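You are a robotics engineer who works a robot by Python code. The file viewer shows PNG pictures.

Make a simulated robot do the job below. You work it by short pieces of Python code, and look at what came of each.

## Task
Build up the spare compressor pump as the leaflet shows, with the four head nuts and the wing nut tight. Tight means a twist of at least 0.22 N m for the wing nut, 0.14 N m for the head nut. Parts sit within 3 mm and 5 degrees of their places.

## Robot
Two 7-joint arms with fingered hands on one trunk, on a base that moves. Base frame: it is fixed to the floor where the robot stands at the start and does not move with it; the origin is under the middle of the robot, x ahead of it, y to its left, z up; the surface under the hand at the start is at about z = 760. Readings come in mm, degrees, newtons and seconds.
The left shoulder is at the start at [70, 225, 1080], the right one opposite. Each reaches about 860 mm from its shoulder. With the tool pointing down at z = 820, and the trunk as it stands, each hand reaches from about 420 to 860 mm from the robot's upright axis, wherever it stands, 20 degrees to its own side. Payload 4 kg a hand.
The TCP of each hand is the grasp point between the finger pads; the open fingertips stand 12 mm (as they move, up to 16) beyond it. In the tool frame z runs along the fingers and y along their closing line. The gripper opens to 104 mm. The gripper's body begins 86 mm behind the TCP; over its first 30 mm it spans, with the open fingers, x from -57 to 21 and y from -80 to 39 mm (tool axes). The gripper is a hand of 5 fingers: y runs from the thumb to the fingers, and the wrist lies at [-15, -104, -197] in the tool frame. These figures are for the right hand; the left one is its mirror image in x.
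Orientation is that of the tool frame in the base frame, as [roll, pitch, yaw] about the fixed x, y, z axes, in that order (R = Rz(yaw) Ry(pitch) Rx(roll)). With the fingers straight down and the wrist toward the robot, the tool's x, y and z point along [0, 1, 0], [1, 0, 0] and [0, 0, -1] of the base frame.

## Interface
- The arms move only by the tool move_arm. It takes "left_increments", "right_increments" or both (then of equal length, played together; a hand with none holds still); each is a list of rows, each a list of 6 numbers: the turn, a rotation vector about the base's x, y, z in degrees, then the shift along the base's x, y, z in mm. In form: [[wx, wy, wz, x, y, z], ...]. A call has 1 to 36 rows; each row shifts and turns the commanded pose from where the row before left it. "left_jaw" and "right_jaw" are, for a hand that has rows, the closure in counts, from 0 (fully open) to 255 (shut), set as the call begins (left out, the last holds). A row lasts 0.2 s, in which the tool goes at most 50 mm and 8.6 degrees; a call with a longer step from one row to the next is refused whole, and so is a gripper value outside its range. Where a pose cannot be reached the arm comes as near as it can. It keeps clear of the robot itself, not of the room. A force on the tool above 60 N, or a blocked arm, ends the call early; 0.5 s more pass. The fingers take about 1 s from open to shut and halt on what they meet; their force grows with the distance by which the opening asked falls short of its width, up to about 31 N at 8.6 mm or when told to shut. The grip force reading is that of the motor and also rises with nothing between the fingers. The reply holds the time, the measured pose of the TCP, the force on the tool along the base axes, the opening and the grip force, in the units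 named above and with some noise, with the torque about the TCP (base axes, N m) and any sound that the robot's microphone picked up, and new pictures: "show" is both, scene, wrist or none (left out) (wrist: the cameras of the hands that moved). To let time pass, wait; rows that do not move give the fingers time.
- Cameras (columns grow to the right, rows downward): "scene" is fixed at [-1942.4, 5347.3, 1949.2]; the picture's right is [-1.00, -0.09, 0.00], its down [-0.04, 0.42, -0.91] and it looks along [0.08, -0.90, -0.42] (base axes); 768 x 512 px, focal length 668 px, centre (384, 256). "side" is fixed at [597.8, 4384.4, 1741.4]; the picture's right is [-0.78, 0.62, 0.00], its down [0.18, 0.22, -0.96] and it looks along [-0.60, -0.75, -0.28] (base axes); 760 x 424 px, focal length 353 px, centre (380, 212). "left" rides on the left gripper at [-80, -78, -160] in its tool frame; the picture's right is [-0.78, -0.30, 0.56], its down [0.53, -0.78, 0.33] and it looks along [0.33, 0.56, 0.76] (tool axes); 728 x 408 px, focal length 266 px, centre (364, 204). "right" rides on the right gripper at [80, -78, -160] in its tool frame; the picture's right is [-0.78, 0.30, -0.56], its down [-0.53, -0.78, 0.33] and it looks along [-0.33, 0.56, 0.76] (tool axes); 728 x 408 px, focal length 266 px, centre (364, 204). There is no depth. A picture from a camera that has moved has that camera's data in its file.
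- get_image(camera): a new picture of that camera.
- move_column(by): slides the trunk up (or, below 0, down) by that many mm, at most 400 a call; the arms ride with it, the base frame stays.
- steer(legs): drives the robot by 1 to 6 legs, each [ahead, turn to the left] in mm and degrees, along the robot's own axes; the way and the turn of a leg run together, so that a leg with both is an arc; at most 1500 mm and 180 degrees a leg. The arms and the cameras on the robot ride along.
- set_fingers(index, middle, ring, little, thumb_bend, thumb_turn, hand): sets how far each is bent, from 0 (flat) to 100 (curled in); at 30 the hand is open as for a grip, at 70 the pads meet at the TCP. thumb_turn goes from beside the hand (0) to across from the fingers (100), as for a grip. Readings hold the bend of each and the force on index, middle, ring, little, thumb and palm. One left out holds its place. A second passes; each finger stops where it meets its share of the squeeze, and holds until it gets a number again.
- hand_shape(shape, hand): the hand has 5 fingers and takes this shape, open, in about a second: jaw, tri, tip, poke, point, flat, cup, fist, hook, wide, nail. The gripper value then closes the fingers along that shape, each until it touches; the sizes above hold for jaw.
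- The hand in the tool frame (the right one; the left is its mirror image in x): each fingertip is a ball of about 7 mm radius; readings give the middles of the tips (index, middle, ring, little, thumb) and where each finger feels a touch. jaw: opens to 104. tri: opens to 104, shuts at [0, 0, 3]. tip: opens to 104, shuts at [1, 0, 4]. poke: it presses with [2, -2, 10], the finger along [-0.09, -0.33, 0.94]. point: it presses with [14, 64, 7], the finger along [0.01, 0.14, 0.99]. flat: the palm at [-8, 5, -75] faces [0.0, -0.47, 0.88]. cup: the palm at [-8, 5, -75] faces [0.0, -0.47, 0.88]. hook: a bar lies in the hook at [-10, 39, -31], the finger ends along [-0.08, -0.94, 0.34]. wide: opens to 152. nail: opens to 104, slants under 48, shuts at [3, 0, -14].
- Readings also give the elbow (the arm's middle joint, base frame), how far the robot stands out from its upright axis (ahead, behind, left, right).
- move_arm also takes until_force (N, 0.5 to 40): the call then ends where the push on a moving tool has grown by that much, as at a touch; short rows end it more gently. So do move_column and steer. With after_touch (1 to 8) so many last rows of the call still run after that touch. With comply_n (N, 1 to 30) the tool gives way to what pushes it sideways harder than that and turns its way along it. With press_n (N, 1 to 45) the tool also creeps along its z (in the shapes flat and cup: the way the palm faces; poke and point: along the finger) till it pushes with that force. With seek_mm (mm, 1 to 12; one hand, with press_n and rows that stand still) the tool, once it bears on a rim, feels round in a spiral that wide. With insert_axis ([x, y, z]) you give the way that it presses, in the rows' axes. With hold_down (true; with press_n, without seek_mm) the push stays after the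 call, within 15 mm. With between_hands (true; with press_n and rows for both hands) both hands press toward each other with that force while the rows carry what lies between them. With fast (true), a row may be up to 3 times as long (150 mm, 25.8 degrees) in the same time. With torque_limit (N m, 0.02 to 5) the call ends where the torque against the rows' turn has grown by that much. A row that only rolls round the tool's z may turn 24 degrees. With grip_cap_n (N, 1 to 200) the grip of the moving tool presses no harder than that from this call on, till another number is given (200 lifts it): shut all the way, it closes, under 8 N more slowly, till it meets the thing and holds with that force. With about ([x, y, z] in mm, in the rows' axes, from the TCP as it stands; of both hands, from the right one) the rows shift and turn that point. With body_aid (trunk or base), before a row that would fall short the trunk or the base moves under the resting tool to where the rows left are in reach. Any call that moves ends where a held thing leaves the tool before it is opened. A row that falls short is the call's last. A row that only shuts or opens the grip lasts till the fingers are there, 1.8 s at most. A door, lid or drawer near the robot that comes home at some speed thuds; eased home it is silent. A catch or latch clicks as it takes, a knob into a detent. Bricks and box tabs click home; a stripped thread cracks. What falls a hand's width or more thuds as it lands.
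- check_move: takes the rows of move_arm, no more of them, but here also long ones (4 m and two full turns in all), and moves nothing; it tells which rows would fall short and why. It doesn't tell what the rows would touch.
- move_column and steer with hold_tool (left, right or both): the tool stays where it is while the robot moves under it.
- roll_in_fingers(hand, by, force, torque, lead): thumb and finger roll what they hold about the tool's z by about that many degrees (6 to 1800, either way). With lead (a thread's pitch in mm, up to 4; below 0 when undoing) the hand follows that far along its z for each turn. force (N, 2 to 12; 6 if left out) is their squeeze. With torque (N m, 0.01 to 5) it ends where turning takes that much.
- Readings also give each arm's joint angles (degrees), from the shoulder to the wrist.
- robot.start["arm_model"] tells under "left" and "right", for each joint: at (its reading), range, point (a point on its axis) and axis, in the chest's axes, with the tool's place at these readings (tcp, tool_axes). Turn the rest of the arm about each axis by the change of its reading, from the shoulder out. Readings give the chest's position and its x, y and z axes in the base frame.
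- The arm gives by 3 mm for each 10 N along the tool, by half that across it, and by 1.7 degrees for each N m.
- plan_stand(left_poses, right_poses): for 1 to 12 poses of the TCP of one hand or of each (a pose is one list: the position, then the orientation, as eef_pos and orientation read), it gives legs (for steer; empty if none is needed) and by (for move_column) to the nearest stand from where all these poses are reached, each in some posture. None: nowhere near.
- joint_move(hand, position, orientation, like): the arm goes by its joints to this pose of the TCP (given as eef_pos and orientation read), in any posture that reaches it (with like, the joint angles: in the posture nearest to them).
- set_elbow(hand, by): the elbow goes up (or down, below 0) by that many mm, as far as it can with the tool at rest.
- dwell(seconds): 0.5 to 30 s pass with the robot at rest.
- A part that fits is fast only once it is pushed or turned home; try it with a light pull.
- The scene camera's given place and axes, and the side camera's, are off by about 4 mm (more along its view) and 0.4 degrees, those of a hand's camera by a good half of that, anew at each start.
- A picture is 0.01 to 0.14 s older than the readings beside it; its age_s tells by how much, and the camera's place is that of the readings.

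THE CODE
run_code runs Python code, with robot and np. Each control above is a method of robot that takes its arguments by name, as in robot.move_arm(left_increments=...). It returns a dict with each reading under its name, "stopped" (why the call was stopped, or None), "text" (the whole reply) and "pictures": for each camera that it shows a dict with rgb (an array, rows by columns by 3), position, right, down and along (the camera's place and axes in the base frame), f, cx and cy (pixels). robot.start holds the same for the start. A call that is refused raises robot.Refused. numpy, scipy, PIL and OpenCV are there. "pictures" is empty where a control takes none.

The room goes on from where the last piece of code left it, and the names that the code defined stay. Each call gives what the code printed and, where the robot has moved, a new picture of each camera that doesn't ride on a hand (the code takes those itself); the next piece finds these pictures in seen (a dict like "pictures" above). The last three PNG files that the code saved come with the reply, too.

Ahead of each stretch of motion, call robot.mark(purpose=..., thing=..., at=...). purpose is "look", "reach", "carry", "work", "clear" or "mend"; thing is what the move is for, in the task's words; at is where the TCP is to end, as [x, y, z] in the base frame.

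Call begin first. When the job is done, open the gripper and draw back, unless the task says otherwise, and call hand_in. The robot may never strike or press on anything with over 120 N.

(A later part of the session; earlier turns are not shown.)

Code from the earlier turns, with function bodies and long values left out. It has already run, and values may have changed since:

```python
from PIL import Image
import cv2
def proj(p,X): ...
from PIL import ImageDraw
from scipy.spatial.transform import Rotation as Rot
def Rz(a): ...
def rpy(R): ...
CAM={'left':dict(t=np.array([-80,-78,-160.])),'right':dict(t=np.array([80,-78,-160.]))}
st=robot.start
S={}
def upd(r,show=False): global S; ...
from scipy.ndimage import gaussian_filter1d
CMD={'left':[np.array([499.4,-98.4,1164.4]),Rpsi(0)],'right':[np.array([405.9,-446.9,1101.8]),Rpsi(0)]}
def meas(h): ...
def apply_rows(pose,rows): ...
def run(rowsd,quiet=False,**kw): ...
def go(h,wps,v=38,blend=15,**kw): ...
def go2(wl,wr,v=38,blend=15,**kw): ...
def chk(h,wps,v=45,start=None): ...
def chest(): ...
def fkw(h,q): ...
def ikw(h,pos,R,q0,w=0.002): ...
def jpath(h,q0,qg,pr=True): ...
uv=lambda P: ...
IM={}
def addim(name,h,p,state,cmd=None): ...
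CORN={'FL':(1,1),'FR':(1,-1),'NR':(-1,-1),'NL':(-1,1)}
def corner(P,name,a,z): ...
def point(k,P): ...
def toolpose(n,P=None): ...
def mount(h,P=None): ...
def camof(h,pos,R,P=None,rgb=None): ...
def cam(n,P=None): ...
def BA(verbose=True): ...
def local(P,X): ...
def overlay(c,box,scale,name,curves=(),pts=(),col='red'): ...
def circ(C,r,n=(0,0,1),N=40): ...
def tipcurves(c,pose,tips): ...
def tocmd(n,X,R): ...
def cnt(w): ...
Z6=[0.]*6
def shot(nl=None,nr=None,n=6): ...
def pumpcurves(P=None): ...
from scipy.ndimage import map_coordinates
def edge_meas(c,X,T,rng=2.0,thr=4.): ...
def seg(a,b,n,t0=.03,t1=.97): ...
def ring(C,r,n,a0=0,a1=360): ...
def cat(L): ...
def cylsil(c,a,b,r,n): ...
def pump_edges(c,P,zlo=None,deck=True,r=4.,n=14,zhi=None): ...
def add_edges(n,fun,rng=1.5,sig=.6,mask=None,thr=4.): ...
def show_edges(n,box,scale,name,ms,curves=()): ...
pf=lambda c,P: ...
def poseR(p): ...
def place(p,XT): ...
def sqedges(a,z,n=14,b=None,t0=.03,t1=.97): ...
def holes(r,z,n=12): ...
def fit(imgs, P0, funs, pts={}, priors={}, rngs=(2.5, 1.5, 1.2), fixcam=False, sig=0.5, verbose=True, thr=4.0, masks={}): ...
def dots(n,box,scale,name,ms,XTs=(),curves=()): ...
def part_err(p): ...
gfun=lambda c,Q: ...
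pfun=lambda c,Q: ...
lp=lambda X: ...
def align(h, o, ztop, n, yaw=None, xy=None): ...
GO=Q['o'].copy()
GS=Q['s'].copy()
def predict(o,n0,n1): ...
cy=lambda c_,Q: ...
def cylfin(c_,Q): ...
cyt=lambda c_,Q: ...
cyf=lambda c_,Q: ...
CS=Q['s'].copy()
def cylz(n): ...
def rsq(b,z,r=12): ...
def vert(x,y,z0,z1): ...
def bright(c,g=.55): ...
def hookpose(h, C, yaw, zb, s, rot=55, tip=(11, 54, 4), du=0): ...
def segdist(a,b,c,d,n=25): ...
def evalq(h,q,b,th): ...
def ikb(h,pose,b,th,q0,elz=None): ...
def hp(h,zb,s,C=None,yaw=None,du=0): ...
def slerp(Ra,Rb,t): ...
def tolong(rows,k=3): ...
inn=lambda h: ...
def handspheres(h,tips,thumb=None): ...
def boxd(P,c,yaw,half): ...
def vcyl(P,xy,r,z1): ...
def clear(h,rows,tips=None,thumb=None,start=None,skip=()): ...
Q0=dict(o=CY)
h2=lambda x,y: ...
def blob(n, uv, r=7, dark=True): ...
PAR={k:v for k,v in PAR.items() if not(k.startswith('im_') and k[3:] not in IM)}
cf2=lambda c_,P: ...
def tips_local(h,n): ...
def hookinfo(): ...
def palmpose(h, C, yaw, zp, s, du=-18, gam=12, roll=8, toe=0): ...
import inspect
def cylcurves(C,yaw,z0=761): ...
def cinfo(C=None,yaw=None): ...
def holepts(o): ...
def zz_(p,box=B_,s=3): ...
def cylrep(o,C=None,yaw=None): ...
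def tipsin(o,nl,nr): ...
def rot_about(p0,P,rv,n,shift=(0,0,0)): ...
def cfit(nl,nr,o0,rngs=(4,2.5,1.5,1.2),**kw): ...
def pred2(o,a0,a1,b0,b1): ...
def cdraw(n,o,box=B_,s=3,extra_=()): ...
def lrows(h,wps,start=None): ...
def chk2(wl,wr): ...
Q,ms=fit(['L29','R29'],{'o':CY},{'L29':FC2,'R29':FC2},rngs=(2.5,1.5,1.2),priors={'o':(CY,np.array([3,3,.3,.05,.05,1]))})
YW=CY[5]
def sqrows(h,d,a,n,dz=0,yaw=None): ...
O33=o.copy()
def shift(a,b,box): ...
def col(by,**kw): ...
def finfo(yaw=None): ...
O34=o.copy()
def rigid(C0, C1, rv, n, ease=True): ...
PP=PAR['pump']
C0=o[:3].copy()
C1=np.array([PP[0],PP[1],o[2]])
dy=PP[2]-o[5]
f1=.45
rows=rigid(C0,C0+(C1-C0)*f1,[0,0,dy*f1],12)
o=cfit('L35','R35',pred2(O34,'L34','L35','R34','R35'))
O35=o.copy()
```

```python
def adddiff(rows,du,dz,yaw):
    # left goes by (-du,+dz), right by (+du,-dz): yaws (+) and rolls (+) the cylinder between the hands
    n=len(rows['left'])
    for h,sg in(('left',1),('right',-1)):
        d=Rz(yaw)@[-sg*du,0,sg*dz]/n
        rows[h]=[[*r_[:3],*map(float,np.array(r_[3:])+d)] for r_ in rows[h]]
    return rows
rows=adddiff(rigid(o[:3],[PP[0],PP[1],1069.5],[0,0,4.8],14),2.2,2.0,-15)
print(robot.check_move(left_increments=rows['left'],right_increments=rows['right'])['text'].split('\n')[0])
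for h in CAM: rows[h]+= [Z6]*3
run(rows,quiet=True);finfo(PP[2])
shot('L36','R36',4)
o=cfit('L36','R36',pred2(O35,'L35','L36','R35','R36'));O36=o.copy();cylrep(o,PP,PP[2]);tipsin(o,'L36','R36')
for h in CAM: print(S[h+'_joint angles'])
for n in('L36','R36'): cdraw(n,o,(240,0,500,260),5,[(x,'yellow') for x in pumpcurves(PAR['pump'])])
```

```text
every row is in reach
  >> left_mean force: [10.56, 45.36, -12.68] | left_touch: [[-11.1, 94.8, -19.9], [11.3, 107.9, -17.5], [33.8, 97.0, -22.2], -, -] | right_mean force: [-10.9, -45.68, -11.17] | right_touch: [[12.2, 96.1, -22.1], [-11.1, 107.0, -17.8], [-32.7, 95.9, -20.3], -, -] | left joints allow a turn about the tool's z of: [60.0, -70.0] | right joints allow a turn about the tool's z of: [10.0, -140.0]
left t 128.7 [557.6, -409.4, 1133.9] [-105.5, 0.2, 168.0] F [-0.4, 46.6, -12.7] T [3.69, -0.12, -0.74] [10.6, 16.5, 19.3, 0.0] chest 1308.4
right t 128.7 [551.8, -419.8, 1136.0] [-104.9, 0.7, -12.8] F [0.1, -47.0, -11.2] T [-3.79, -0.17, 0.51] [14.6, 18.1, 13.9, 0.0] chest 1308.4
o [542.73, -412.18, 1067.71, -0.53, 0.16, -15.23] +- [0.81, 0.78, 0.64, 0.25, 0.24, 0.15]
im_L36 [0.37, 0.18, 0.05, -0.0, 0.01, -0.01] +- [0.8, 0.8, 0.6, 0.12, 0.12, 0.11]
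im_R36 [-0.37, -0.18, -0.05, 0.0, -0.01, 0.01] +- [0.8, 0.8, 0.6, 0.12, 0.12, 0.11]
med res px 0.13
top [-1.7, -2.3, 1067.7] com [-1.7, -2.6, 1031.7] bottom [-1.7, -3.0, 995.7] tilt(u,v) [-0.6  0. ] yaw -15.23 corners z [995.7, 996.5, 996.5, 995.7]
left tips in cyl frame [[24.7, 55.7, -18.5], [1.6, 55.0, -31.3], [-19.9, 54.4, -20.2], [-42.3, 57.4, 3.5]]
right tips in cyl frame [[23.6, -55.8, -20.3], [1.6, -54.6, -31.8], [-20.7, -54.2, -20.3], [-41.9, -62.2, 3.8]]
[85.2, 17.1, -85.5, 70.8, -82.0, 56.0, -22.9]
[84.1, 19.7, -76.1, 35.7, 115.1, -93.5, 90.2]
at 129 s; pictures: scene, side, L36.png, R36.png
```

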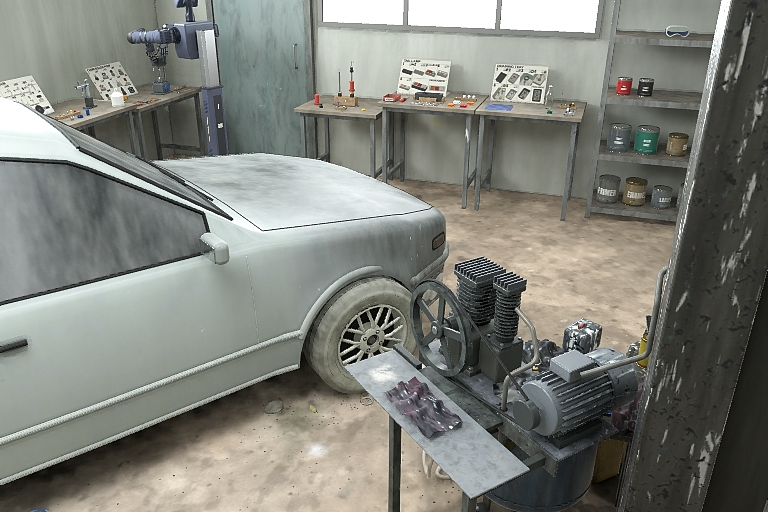

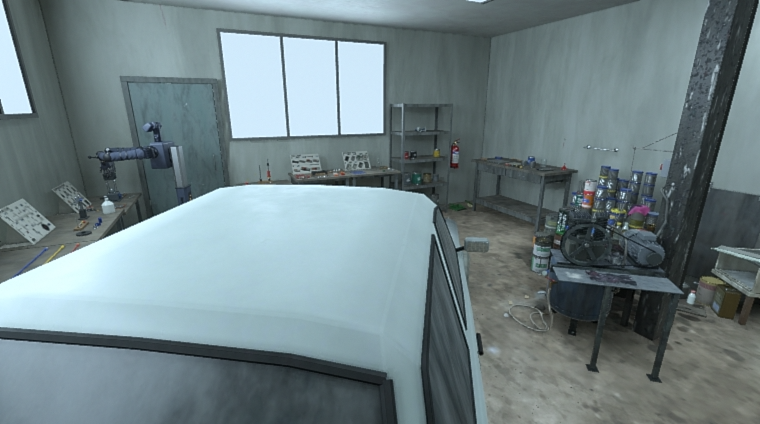

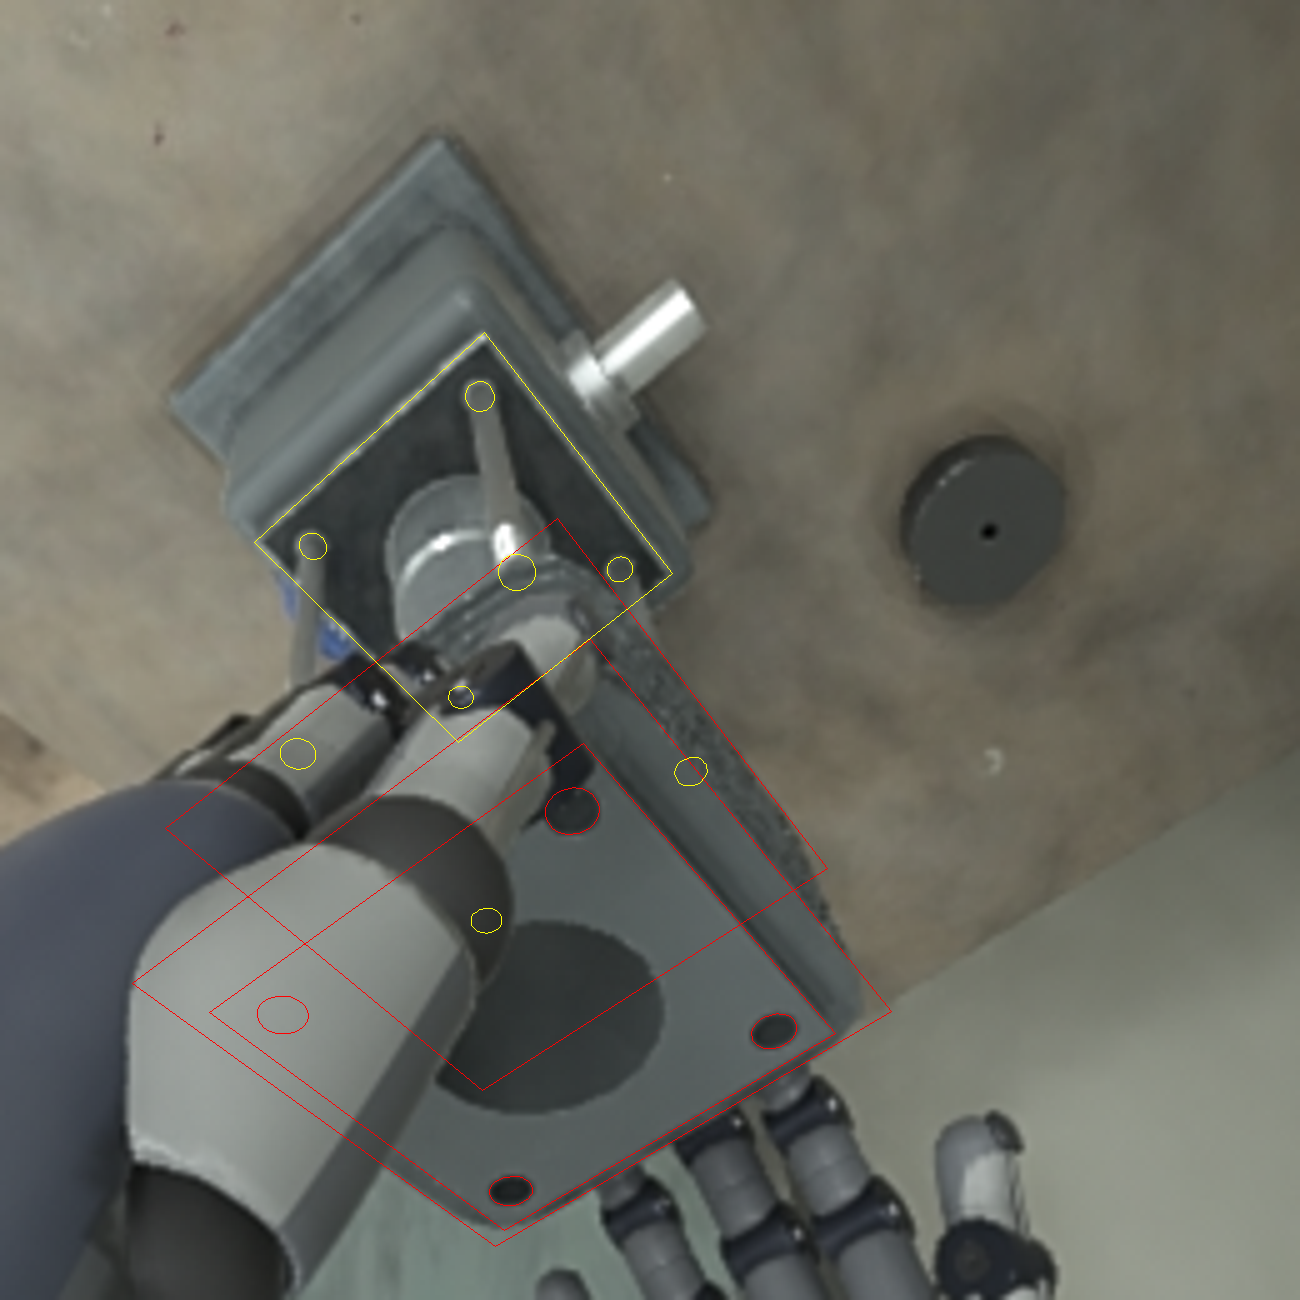

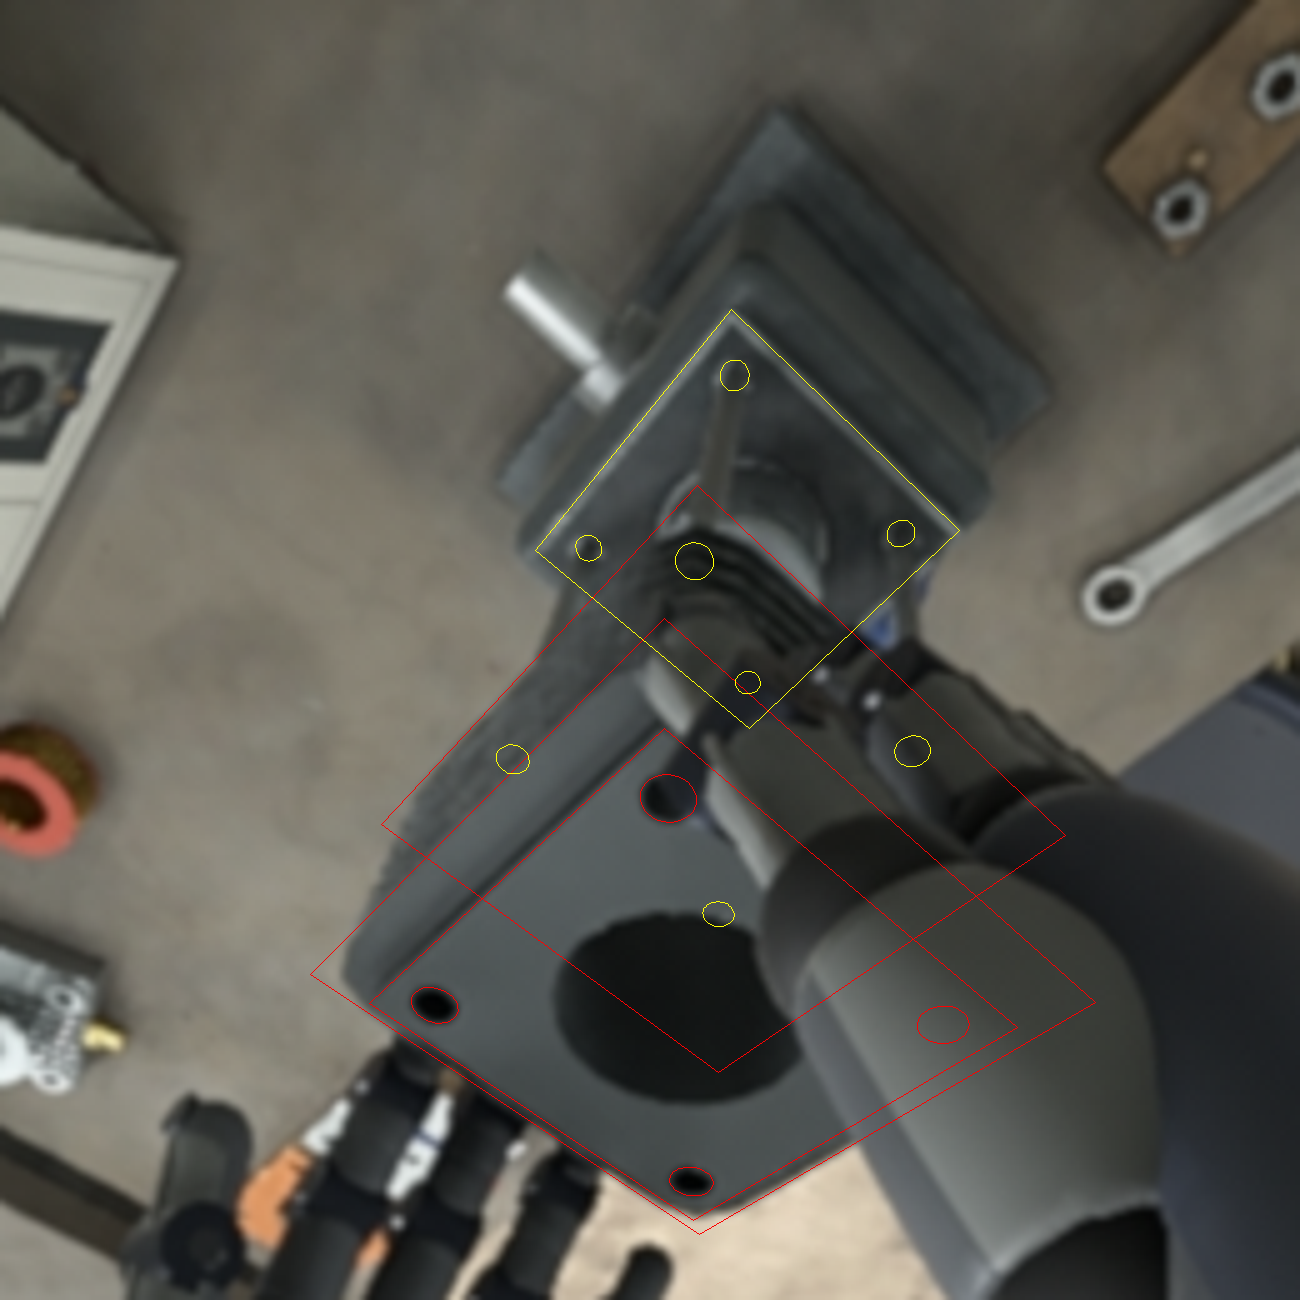

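```python
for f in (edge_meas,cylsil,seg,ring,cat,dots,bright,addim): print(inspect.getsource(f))
print(PAR['pump'],GO,GS)
bright(cam('L36'),(270,20,400,150),9,'a.png') if len(inspect.signature(bright).parameters)>=4 else None
bright(cam('R36'),(330,20,460,150),9,'b.png')
```

```text
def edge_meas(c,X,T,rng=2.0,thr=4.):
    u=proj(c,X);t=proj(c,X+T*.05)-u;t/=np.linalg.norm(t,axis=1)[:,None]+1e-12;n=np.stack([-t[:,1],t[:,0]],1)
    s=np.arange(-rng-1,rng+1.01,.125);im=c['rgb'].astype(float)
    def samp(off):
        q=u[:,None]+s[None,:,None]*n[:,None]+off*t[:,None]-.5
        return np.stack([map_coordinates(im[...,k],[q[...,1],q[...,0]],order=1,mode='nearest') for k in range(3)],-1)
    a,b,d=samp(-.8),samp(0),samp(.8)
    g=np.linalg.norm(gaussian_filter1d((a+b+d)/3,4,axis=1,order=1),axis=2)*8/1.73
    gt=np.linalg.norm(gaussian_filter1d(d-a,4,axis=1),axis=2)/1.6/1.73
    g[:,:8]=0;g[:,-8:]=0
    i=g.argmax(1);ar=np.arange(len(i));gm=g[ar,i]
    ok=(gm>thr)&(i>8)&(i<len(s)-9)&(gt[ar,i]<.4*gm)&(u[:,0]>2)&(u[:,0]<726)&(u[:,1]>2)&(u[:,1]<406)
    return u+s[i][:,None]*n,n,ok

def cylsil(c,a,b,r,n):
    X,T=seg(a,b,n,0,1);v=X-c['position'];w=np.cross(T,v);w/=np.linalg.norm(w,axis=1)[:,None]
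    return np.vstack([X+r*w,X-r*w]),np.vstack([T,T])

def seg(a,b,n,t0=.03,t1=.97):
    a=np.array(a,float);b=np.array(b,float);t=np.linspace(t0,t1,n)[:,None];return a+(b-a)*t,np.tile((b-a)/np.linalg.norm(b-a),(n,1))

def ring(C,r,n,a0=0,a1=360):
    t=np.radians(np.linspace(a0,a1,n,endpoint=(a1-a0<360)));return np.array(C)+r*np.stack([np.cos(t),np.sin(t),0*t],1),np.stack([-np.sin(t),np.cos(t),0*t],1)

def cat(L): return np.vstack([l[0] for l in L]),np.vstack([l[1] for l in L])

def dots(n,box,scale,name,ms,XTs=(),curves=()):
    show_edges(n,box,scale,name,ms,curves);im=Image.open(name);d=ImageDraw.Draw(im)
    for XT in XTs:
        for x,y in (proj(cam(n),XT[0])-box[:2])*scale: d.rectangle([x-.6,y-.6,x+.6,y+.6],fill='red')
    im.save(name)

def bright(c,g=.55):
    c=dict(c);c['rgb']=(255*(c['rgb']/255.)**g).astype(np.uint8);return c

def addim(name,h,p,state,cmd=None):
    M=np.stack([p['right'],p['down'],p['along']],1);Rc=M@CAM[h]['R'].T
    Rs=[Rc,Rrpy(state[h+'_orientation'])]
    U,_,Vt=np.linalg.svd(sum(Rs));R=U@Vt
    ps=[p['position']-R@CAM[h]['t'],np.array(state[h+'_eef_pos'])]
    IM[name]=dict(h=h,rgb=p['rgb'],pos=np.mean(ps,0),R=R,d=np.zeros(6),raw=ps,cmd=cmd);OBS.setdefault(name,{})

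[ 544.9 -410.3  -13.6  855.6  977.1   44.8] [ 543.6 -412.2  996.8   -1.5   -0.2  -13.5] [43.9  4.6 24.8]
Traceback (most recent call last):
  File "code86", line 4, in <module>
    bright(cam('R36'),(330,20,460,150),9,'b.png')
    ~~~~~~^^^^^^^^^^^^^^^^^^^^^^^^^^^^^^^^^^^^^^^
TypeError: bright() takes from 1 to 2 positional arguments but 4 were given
at 129 s; pictures: none, as the robot has not moved
```

```python
import matplotlib.path as mpath
def polymask(poly): 
    P_=mpath.Path(np.array(poly,float));return lambda m:~P_.contains_points(m)
# static outline of each hand in its own camera (flat shape)
b5=lambda L:[(240+x/5,y/5) for x,y in L]
HM={'left':b5([(-600,1300),(-600,900),(0,830),(150,755),(230,700),(350,640),(420,630),(515,630),(530,605),(580,610),(605,680),(600,780),(530,840),(520,950),(480,1010),(300,1310)]),
    'right':b5([(1900,1300),(1900,800),(1300,860),(1120,765),(1030,695),(920,625),(860,630),(790,660),(735,600),(680,595),(630,660),(680,750),(700,800),(755,890),(755,950),(800,1050),(990,1310)])}
def hidden_by_box(c,X,o,lo,hi):
    R_=poseR(o);a=(c['position']-o[:3])@R_;d=(X-o[:3])@R_-a
    with np.errstate(divide='ignore',invalid='ignore'):
        t0=(np.array(lo)-a)/d;t1=(np.array(hi)-a)/d
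    tn=np.minimum(t0,t1).max(1);tf=np.maximum(t0,t1).min(1)
    return (tn<tf)&(tn<1)
def visfun(fn,n,o,Q0,boxes=(((-54,-54,-61),(54,54,0)),((-43,-43,-73),(43,43,0)))):
    c=cam(n);X,T=fn(c,Q0);keep=np.ones(len(X),bool)
    for lo,hi in boxes: keep&=~hidden_by_box(c,X,o,lo,hi)
    return lambda c_,Q_:tuple(a[keep] for a in fn(c_,Q_))
gk=lambda c_,Q_:place(np.r_[Q_['g'][:2],856.6,0,0,Q_['g'][2]],sqedges(Q_['g'][3],0,24))
st=lambda c_,Q_:cat([cylsil(c_,corner(Q_['pump'],k,33,864),corner(Q_['pump'],k,33,Q_['pump'][4]-22),Q_['rs'][0],22) for k in CORN])
G0=np.array([PP[0],PP[1],PP[2],43.9]);Q0=dict(PAR,g=G0,rs=[3.3])
def cylF(key): return [lambda c_,Q_:cyt(c_,dict(Q_,s=CS,o=Q_[key])),lambda c_,Q_:cyf(c_,dict(Q_,s=CS,o=Q_[key]))]
def jfit(ids,os_,P0x={},pri={},**kw):
    funs={};P0={};masks={};names=[]
    for i,o_ in zip(ids,os_):
        P0['o%s'%i]=o_
        for s_,h in(('L','left'),('R','right')):
            n=s_+str(i);names.append(n);masks[n]=polymask(HM[h])
            funs[n]=cylF('o%s'%i)+[visfun(gk,n,o_,Q0),visfun(st,n,o_,Q0)]
    P0.update(P0x)
    return fit(names,P0,funs,masks=masks,priors=pri,thr=2.0,**kw)
Q,ms=jfit([35,36],[O35,O36],{'g':G0,'rs':[3.3]},{'g':(G0,np.array([.5,.5,.5,.5]))},rngs=(2,1.5,1.2))
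cylrep(Q['o36'],PP,PP[2])
def showfit(n,box,s,ms,name=None,g=.6):
    c=bright(cam(n),g);im=Image.fromarray(c['rgb']).crop(box);im=im.resize((im.width*s,im.height*s),Image.BICUBIC);d=ImageDraw.Draw(im)
    for m in ms[n]:
        for x,y in (m-box[:2])*s: d.ellipse([x-1.5,y-1.5,x+1.5,y+1.5],fill='lime')
    return im,d
def showfit2(n,box,s,ms,XTs,name=None,g=.6):
    im,d=showfit(n,box,s,ms,g=g)
    for XT in XTs:
        for x,y in (proj(cam(n),XT[0])-box[:2])*s: d.rectangle([x-.6,y-.6,x+.6,y+.6],fill='red')
    im.save(name or n+'.png')
for n,b in(('L36',(280,50,420,260)),('R36',(300,50,440,260)),('R35',(400,0,540,110))):
    c=cam(n);showfit2(n,b,7,ms,[gk(c,Q),st(c,Q)]+[f_(c,Q) for f_ in cylF('o'+n[1:])])
```

```text
Traceback (most recent call last):
  File "code87", line 1, in <module>
    import matplotlib.path as mpath
ModuleNotFoundError: No module named 'matplotlib'
at 129 s; pictures: none, as the robot has not moved
```

```python
def polymask(poly):
    M_=np.zeros((408,728),np.uint8);cv2.fillPoly(M_,[np.round(np.array(poly)).astype(np.int32)],1)
    return lambda m:M_[np.clip(m[:,1].astype(int),0,407),np.clip(m[:,0].astype(int),0,727)]==0
b5=lambda L:[(240+x/5,y/5) for x,y in L]
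HM={'left':b5([(-600,1300),(-600,900),(0,830),(150,755),(230,700),(350,640),(420,630),(515,630),(530,605),(580,610),(605,680),(600,780),(530,840),(520,950),(480,1010),(300,1310)]),
    'right':b5([(1900,1300),(1900,800),(1300,860),(1120,765),(1030,695),(920,625),(860,630),(790,660),(735,600),(680,595),(630,660),(680,750),(700,800),(755,890),(755,950),(800,1050),(990,1310)])}
def hidden_by_box(c,X,o,lo,hi):
    R_=poseR(o);a=(c['position']-o[:3])@R_;d=(X-o[:3])@R_-a
    with np.errstate(divide='ignore',invalid='ignore'):
        t0=(np.array(lo)-a)/d;t1=(np.array(hi)-a)/d
    tn=np.minimum(t0,t1).max(1);tf=np.maximum(t0,t1).min(1)
    return (tn<tf)&(tn<1)
def visfun(fn,n,o,Q0,boxes=(((-54,-54,-61),(54,54,0)),((-43,-43,-73),(43,43,0)))):
    c=cam(n);X,T=fn(c,Q0);keep=np.ones(len(X),bool)
    for lo,hi in boxes: keep&=~hidden_by_box(c,X,o,lo,hi)
    return lambda c_,Q_:tuple(a[keep] for a in fn(c_,Q_))
gk=lambda c_,Q_:place(np.r_[Q_['g'][:2],856.6,0,0,Q_['g'][2]],sqedges(Q_['g'][3],0,24))
stf=lambda c_,Q_:cat([cylsil(c_,corner(Q_['pump'],k,33,864),corner(Q_['pump'],k,33,Q_['pump'][4]-22),Q_['rs'][0],22) for k in CORN])
G0=np.array([PP[0],PP[1],PP[2],43.9]);Q0=dict(PAR,g=G0,rs=[3.3])
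def cylF(key): return [lambda c_,Q_:cyt(c_,dict(Q_,s=CS,o=Q_[key])),lambda c_,Q_:cyf(c_,dict(Q_,s=CS,o=Q_[key]))]
def jfit(ids,os_,P0x={},pri={},**kw):
    funs={};P0={};masks={};names=[]
    for i,o_ in zip(ids,os_):
        P0['o%s'%i]=o_
        for s_,h in(('L','left'),('R','right')):
            n=s_+str(i);names.append(n);masks[n]=polymask(HM[h])
            funs[n]=cylF('o%s'%i)+[visfun(gk,n,o_,Q0),visfun(stf,n,o_,Q0)]
    P0.update(P0x)
    return fit(names,P0,funs,masks=masks,priors=pri,thr=2.0,**kw)
Q,ms=jfit([35,36],[O35,O36],{'g':G0,'rs':[3.3]},{'g':(G0,np.array([.5,.5,.5,.5]))},rngs=(2,1.5,1.2))
cylrep(Q['o36'],PP,PP[2])
def showfit(n,box,s,ms,XTs=(),name=None,g=.6):
    c=bright(cam(n),g);im=Image.fromarray(c['rgb']).crop(box);im=im.resize((im.width*s,im.height*s),Image.BICUBIC);d=ImageDraw.Draw(im)
    for m in ms[n]:
        for x,y in (m-box[:2])*s: d.ellipse([x-1.5,y-1.5,x+1.5,y+1.5],fill='lime')
    for XT in XTs:
        for x,y in (proj(cam(n),XT[0])-box[:2])*s: d.rectangle([x-.6,y-.6,x+.6,y+.6],fill='red')
    im.save(name or n+'.png')
for n,b in(('L36',(280,50,420,260)),('R36',(300,50,440,260)),('R35',(400,0,540,110))):
    c=cam(n);showfit(n,b,7,ms,[gk(c,Q),stf(c,Q)]+[f_(c,Q) for f_ in cylF('o'+n[1:])])
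```

```text
o35 [592.13, -267.21, 1071.2, -1.54, 0.19, -18.78] +- [0.36, 0.39, 0.51, 0.23, 0.23, 0.16]
o36 [543.23, -411.43, 1068.89, -0.4, -0.02, -15.26] +- [0.35, 0.38, 0.59, 0.26, 0.23, 0.14]
g [544.64, -410.21, -13.59, 43.58] +- [0.15, 0.15, 0.14, 0.09]
rs [3.82] +- [0.05]
im_L35 [0.47, -0.49, -0.32, 0.09, 0.02, 0.13] +- [0.47, 0.61, 0.6, 0.11, 0.09, 0.13]
im_R35 [0.7, -0.44, -0.43, 0.01, -0.01, 0.05] +- [0.42, 0.33, 0.58, 0.08, 0.08, 0.08]
im_L36 [0.54, 0.5, 0.53, -0.02, 0.06, 0.01] +- [0.46, 0.44, 0.66, 0.1, 0.1, 0.09]
im_R36 [-0.12, 0.75, 0.73, 0.18, -0.19, -0.01] +- [0.48, 0.65, 0.73, 0.15, 0.11, 0.1]
med res px 0.15
top [-1.4, -1.4, 1068.9] com [-1.3, -1.7, 1032.9] bottom [-1.2, -1.9, 996.9] tilt(u,v) [-0.4 -0.1] yaw -15.26 corners z [997.1, 997.7, 997.5, 996.9]
at 129 s; pictures: L36.png, R36.png, R35.png
```

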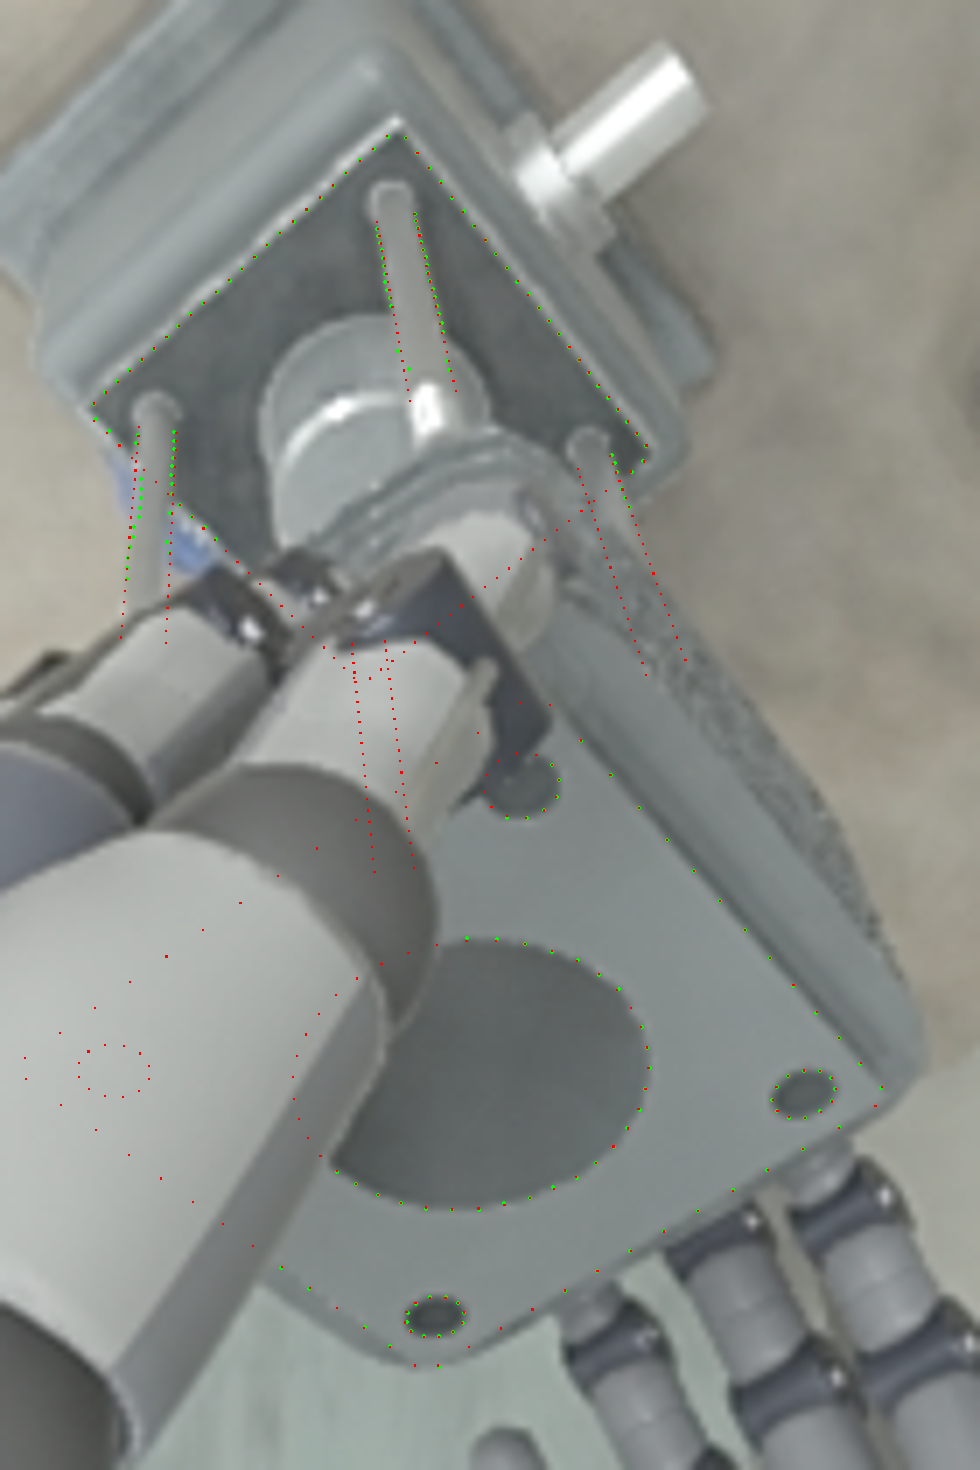

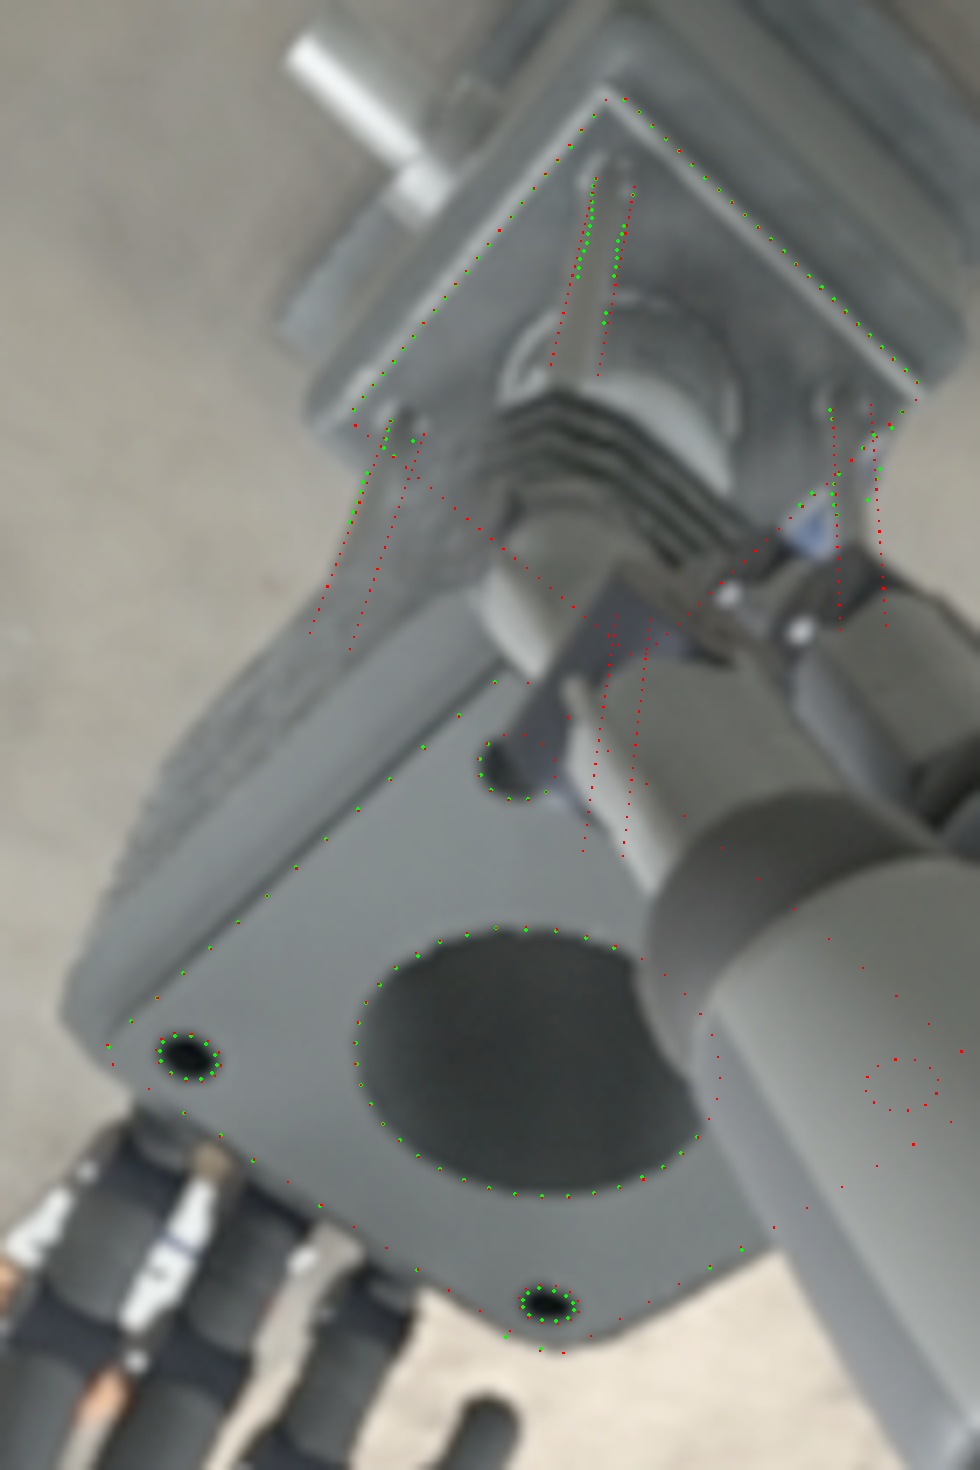

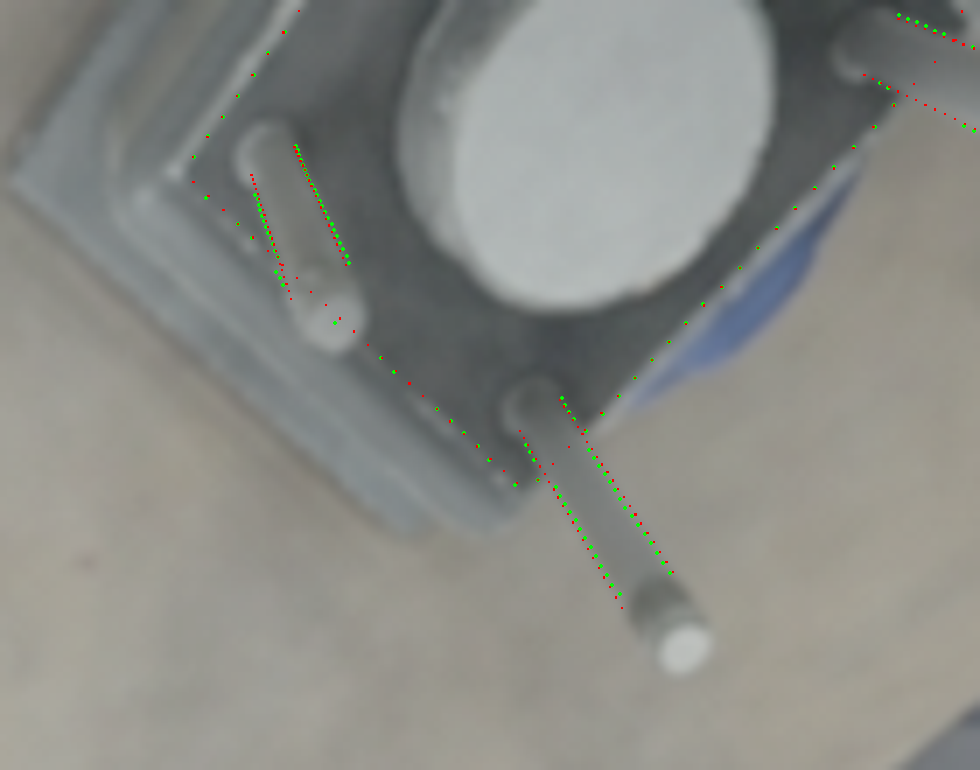

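```python
edge_meas0=edge_meas
def edge_meas(c,X,T,rng=2.0,thr=4.):
    if len(X)==0: return np.zeros((0,2)),np.zeros((0,2)),np.zeros(0,bool)
    if np.linalg.norm(T[0])<2.5: return edge_meas0(c,X,T,rng,thr)
    u=proj(c,X);t=proj(c,X+T*.02)-u;t/=np.linalg.norm(t,axis=1)[:,None]+1e-12;n=np.stack([-t[:,1],t[:,0]],1)
    s=np.arange(-rng-3,rng+3.01,.125);im=c['rgb'].astype(float).mean(2);pr=0
    for off in(-.8,0,.8):
        q=u[:,None]+s[None,:,None]*n[:,None]+off*t[:,None]-.5;pr=pr+map_coordinates(im,[q[...,1],q[...,0]],order=1,mode='nearest')/3
    g=-gaussian_filter1d(pr,6,axis=1,order=2)*64;g[:,:24]=0;g[:,-24:]=0;i=g.argmax(1);gm=g[np.arange(len(i)),i]
    ok=(gm>2.5)&(i>24)&(i<len(s)-25)&(u[:,0]>2)&(u[:,0]<726)&(u[:,1]>2)&(u[:,1]<406)
    return u+s[i][:,None]*n,n,ok
def gk(c_,Q_):
    X,T=place(np.r_[Q_['g'][:2],855.8,0,0,Q_['g'][2]],sqedges(Q_['g'][3],0,24));return X,T*3
G0=np.array([PP[0],PP[1],PP[2],44.5]);Q0=dict(PAR,g=G0,rs=[3.8])
for n in('L35','R35','L36','R36'): IM[n]['d']*=0
Q,ms=jfit([35,36],[O35,O36],{'g':G0,'rs':[3.8]},{'g':(G0,np.array([.3,.3,.3,.5]))},rngs=(2,1.5,1.2))
cylrep(Q['o36'],PP,PP[2]);GK=Q['g'].copy();O36=Q['o36'].copy()
for n,b in(('L36',(280,50,400,150)),('R36',(330,50,450,150))):
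    c=cam(n);showfit(n,b,8,ms,[gk(c,Q),stf(c,Q)]+[f_(c,Q) for f_ in cylF('o'+n[1:])])
```

```text
o35 [591.98, -267.43, 1070.37, -1.54, 0.11, -18.76] +- [0.38, 0.44, 0.71, 0.24, 0.24, 0.16]
o36 [543.03, -412.04, 1067.49, -0.48, 0.29, -15.23] +- [0.29, 0.36, 0.47, 0.25, 0.23, 0.15]
g [544.89, -410.28, -13.58, 44.95] +- [0.13, 0.13, 0.13, 0.09]
rs [3.85] +- [0.05]
im_L35 [0.34, -0.74, -1.09, 0.14, 0.0, 0.14] +- [0.49, 0.67, 0.92, 0.14, 0.09, 0.13]
im_R35 [0.38, -0.66, -1.31, 0.06, -0.13, 0.04] +- [0.46, 0.35, 0.8, 0.08, 0.1, 0.08]
im_L36 [0.79, 0.52, 0.0, 0.01, 0.05, 0.08] +- [0.41, 0.43, 0.53, 0.1, 0.09, 0.11]
im_R36 [0.03, -0.22, 0.34, -0.25, -0.08, 0.08] +- [0.4, 0.62, 0.58, 0.14, 0.09, 0.11]
med res px 0.15
top [-1.4, -2.1, 1067.5] com [-1.5, -2.4, 1031.5] bottom [-1.6, -2.8, 995.5] tilt(u,v) [-0.5  0.2] yaw -15.23 corners z [995.4, 996.2, 996.4, 995.6]
at 129 s; pictures: L36.png, R36.png
```

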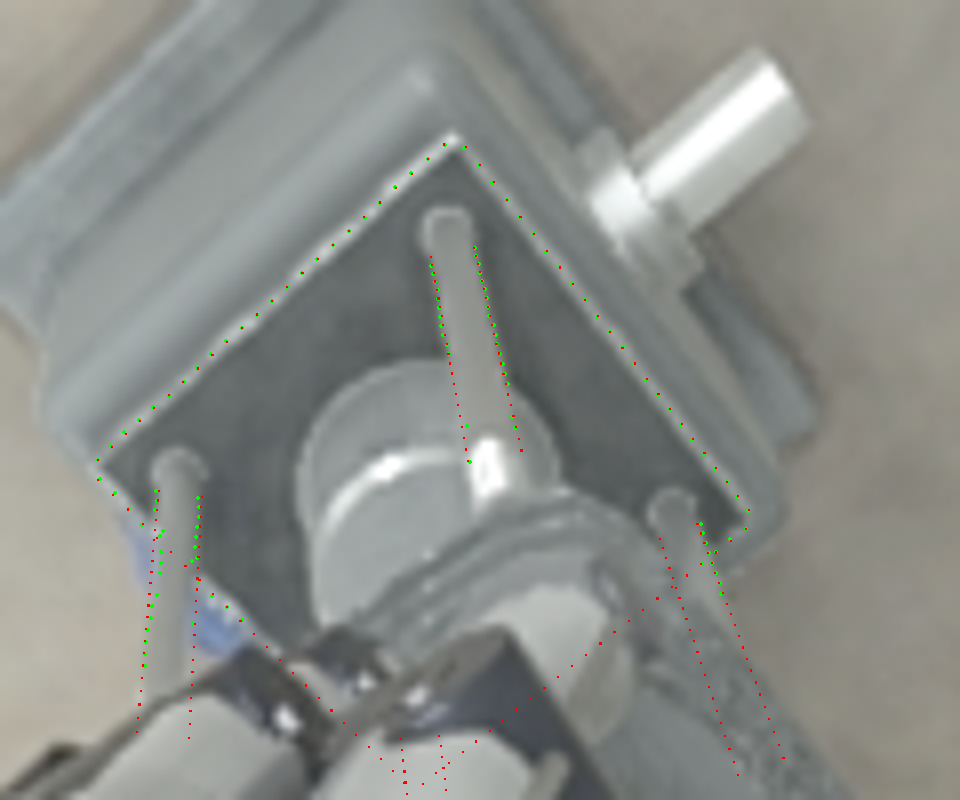

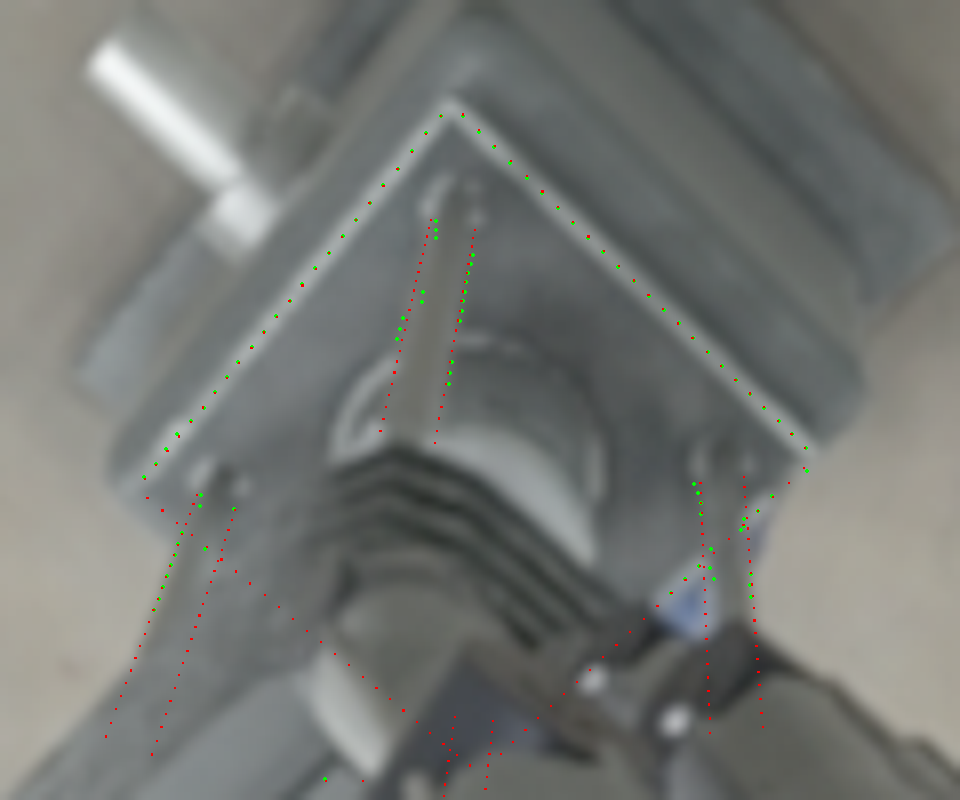

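```python
def calign(o,zb,n,gain=1.):
    B=o[:3]+poseR(o)@[0,0,-71.6];rv=Rot.from_matrix(Rz(PP[2])@poseR(o).T).as_rotvec(degrees=True)*gain
    return rigid(B,[B[0]+(PP[0]-B[0])*gain,B[1]+(PP[1]-B[1])*gain,zb],rv,n)
def cmeas(i,oprev,k=4,verbose=False):
    shot('L%d'%i,'R%d'%i,k)
    o0=pred2(oprev,'L%d'%(i-1),'L%d'%i,'R%d'%(i-1),'R%d'%i)
    o0=cfit('L%d'%i,'R%d'%i,o0,verbose=False,masks={'L%d'%i:polymask(HM['left']),'R%d'%i:polymask(HM['right'])})
    PAR['g']=GK;PAR['rs']=np.array([3.85])
    Q,ms=jfit([i],[o0],rngs=(2,1.5,1.2),verbose=verbose);o=Q['o%d'%i].copy();cylrep(o,PP,PP[2]);tipsin(o,'L%d'%i,'R%d'%i)
    return o,Q,ms
rows=calign(O36,981.5,5)
for h in CAM: rows[h]+=[Z6]*3
robot.mark(purpose='carry',thing='cylinder',at=[float(x) for x in np.array(S['right_eef_pos'])+[2,2,-140]])
run(rows,quiet=True);finfo(PP[2])
O37,Q,ms=cmeas(37,O36,verbose=True)
for n,b in(('L37',(280,40,420,260)),('R37',(310,40,450,260))):
    c=cam(n);showfit(n,b,5,ms,[gk(c,Q),stf(c,Q)]+[f_(c,Q) for f_ in cylF('o'+n[1:])])
```

```text
>> left_mean force: [7.99, 46.1, -12.89] | left_touch: [[-12.1, 95.1, -21.3], [10.8, 106.1, -17.1], [33.0, 97.2, -20.7], -, -] | right_mean force: [-8.23, -46.46, -10.79] | right_touch: [[11.9, 94.3, -20.8], [-9.7, 107.6, -18.4], [-31.7, 97.3, -20.2], -, -] | left joints allow a turn about the tool's z of: [60.0, -80.0] | right joints allow a turn about the tool's z of: [0.0, -130.0]
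left t 130.7 [556.8, -407.7, 1117.0] [-105.8, 0.4, 169.3] F [-3.1, 46.7, -12.9] T [3.69, 0.04, -0.61] [11.3, 17.7, 18.4, 0.1] chest 1310.9
right t 130.7 [553.4, -419.8, 1123.3] [-104.5, 0.5, -11.1] F [2.9, -47.1, -10.8] T [-3.87, -0.32, 0.53] [15.6, 19.1, 11.9, 0.1] chest 1310.9
o37 [544.4, -409.98, 1052.44, -1.52, 0.08, -12.06] +- [0.3, 0.35, 0.45, 0.25, 0.23, 0.15]
im_L37 [0.45, -0.49, 0.24, -0.02, 0.02, 0.1] +- [0.4, 0.43, 0.55, 0.1, 0.09, 0.11]
im_R37 [1.02, -0.18, -0.13, -0.18, -0.13, 0.03] +- [0.42, 0.59, 0.55, 0.14, 0.1, 0.09]
med res px 0.15
top [-0.6, 0.2, 1052.4] com [-0.4, -0.7, 1016.5] bottom [-0.2, -1.6, 980.5] tilt(u,v) [-1.5 -0.3] yaw -12.06 corners z [979.9, 982.1, 981.8, 979.6]
left tips in cyl frame [[25.1, 55.2, -18.5], [1.5, 55.3, -31.4], [-20.0, 54.3, -21.4], [-42.2, 58.2, 3.5]]
right tips in cyl frame [[24.4, -55.3, -17.8], [3.0, -56.0, -29.9], [-21.1, -55.4, -18.2], [-41.9, -62.4, 4.8]]
at 131 s; pictures: scene, side, L37.png, R37.png
```

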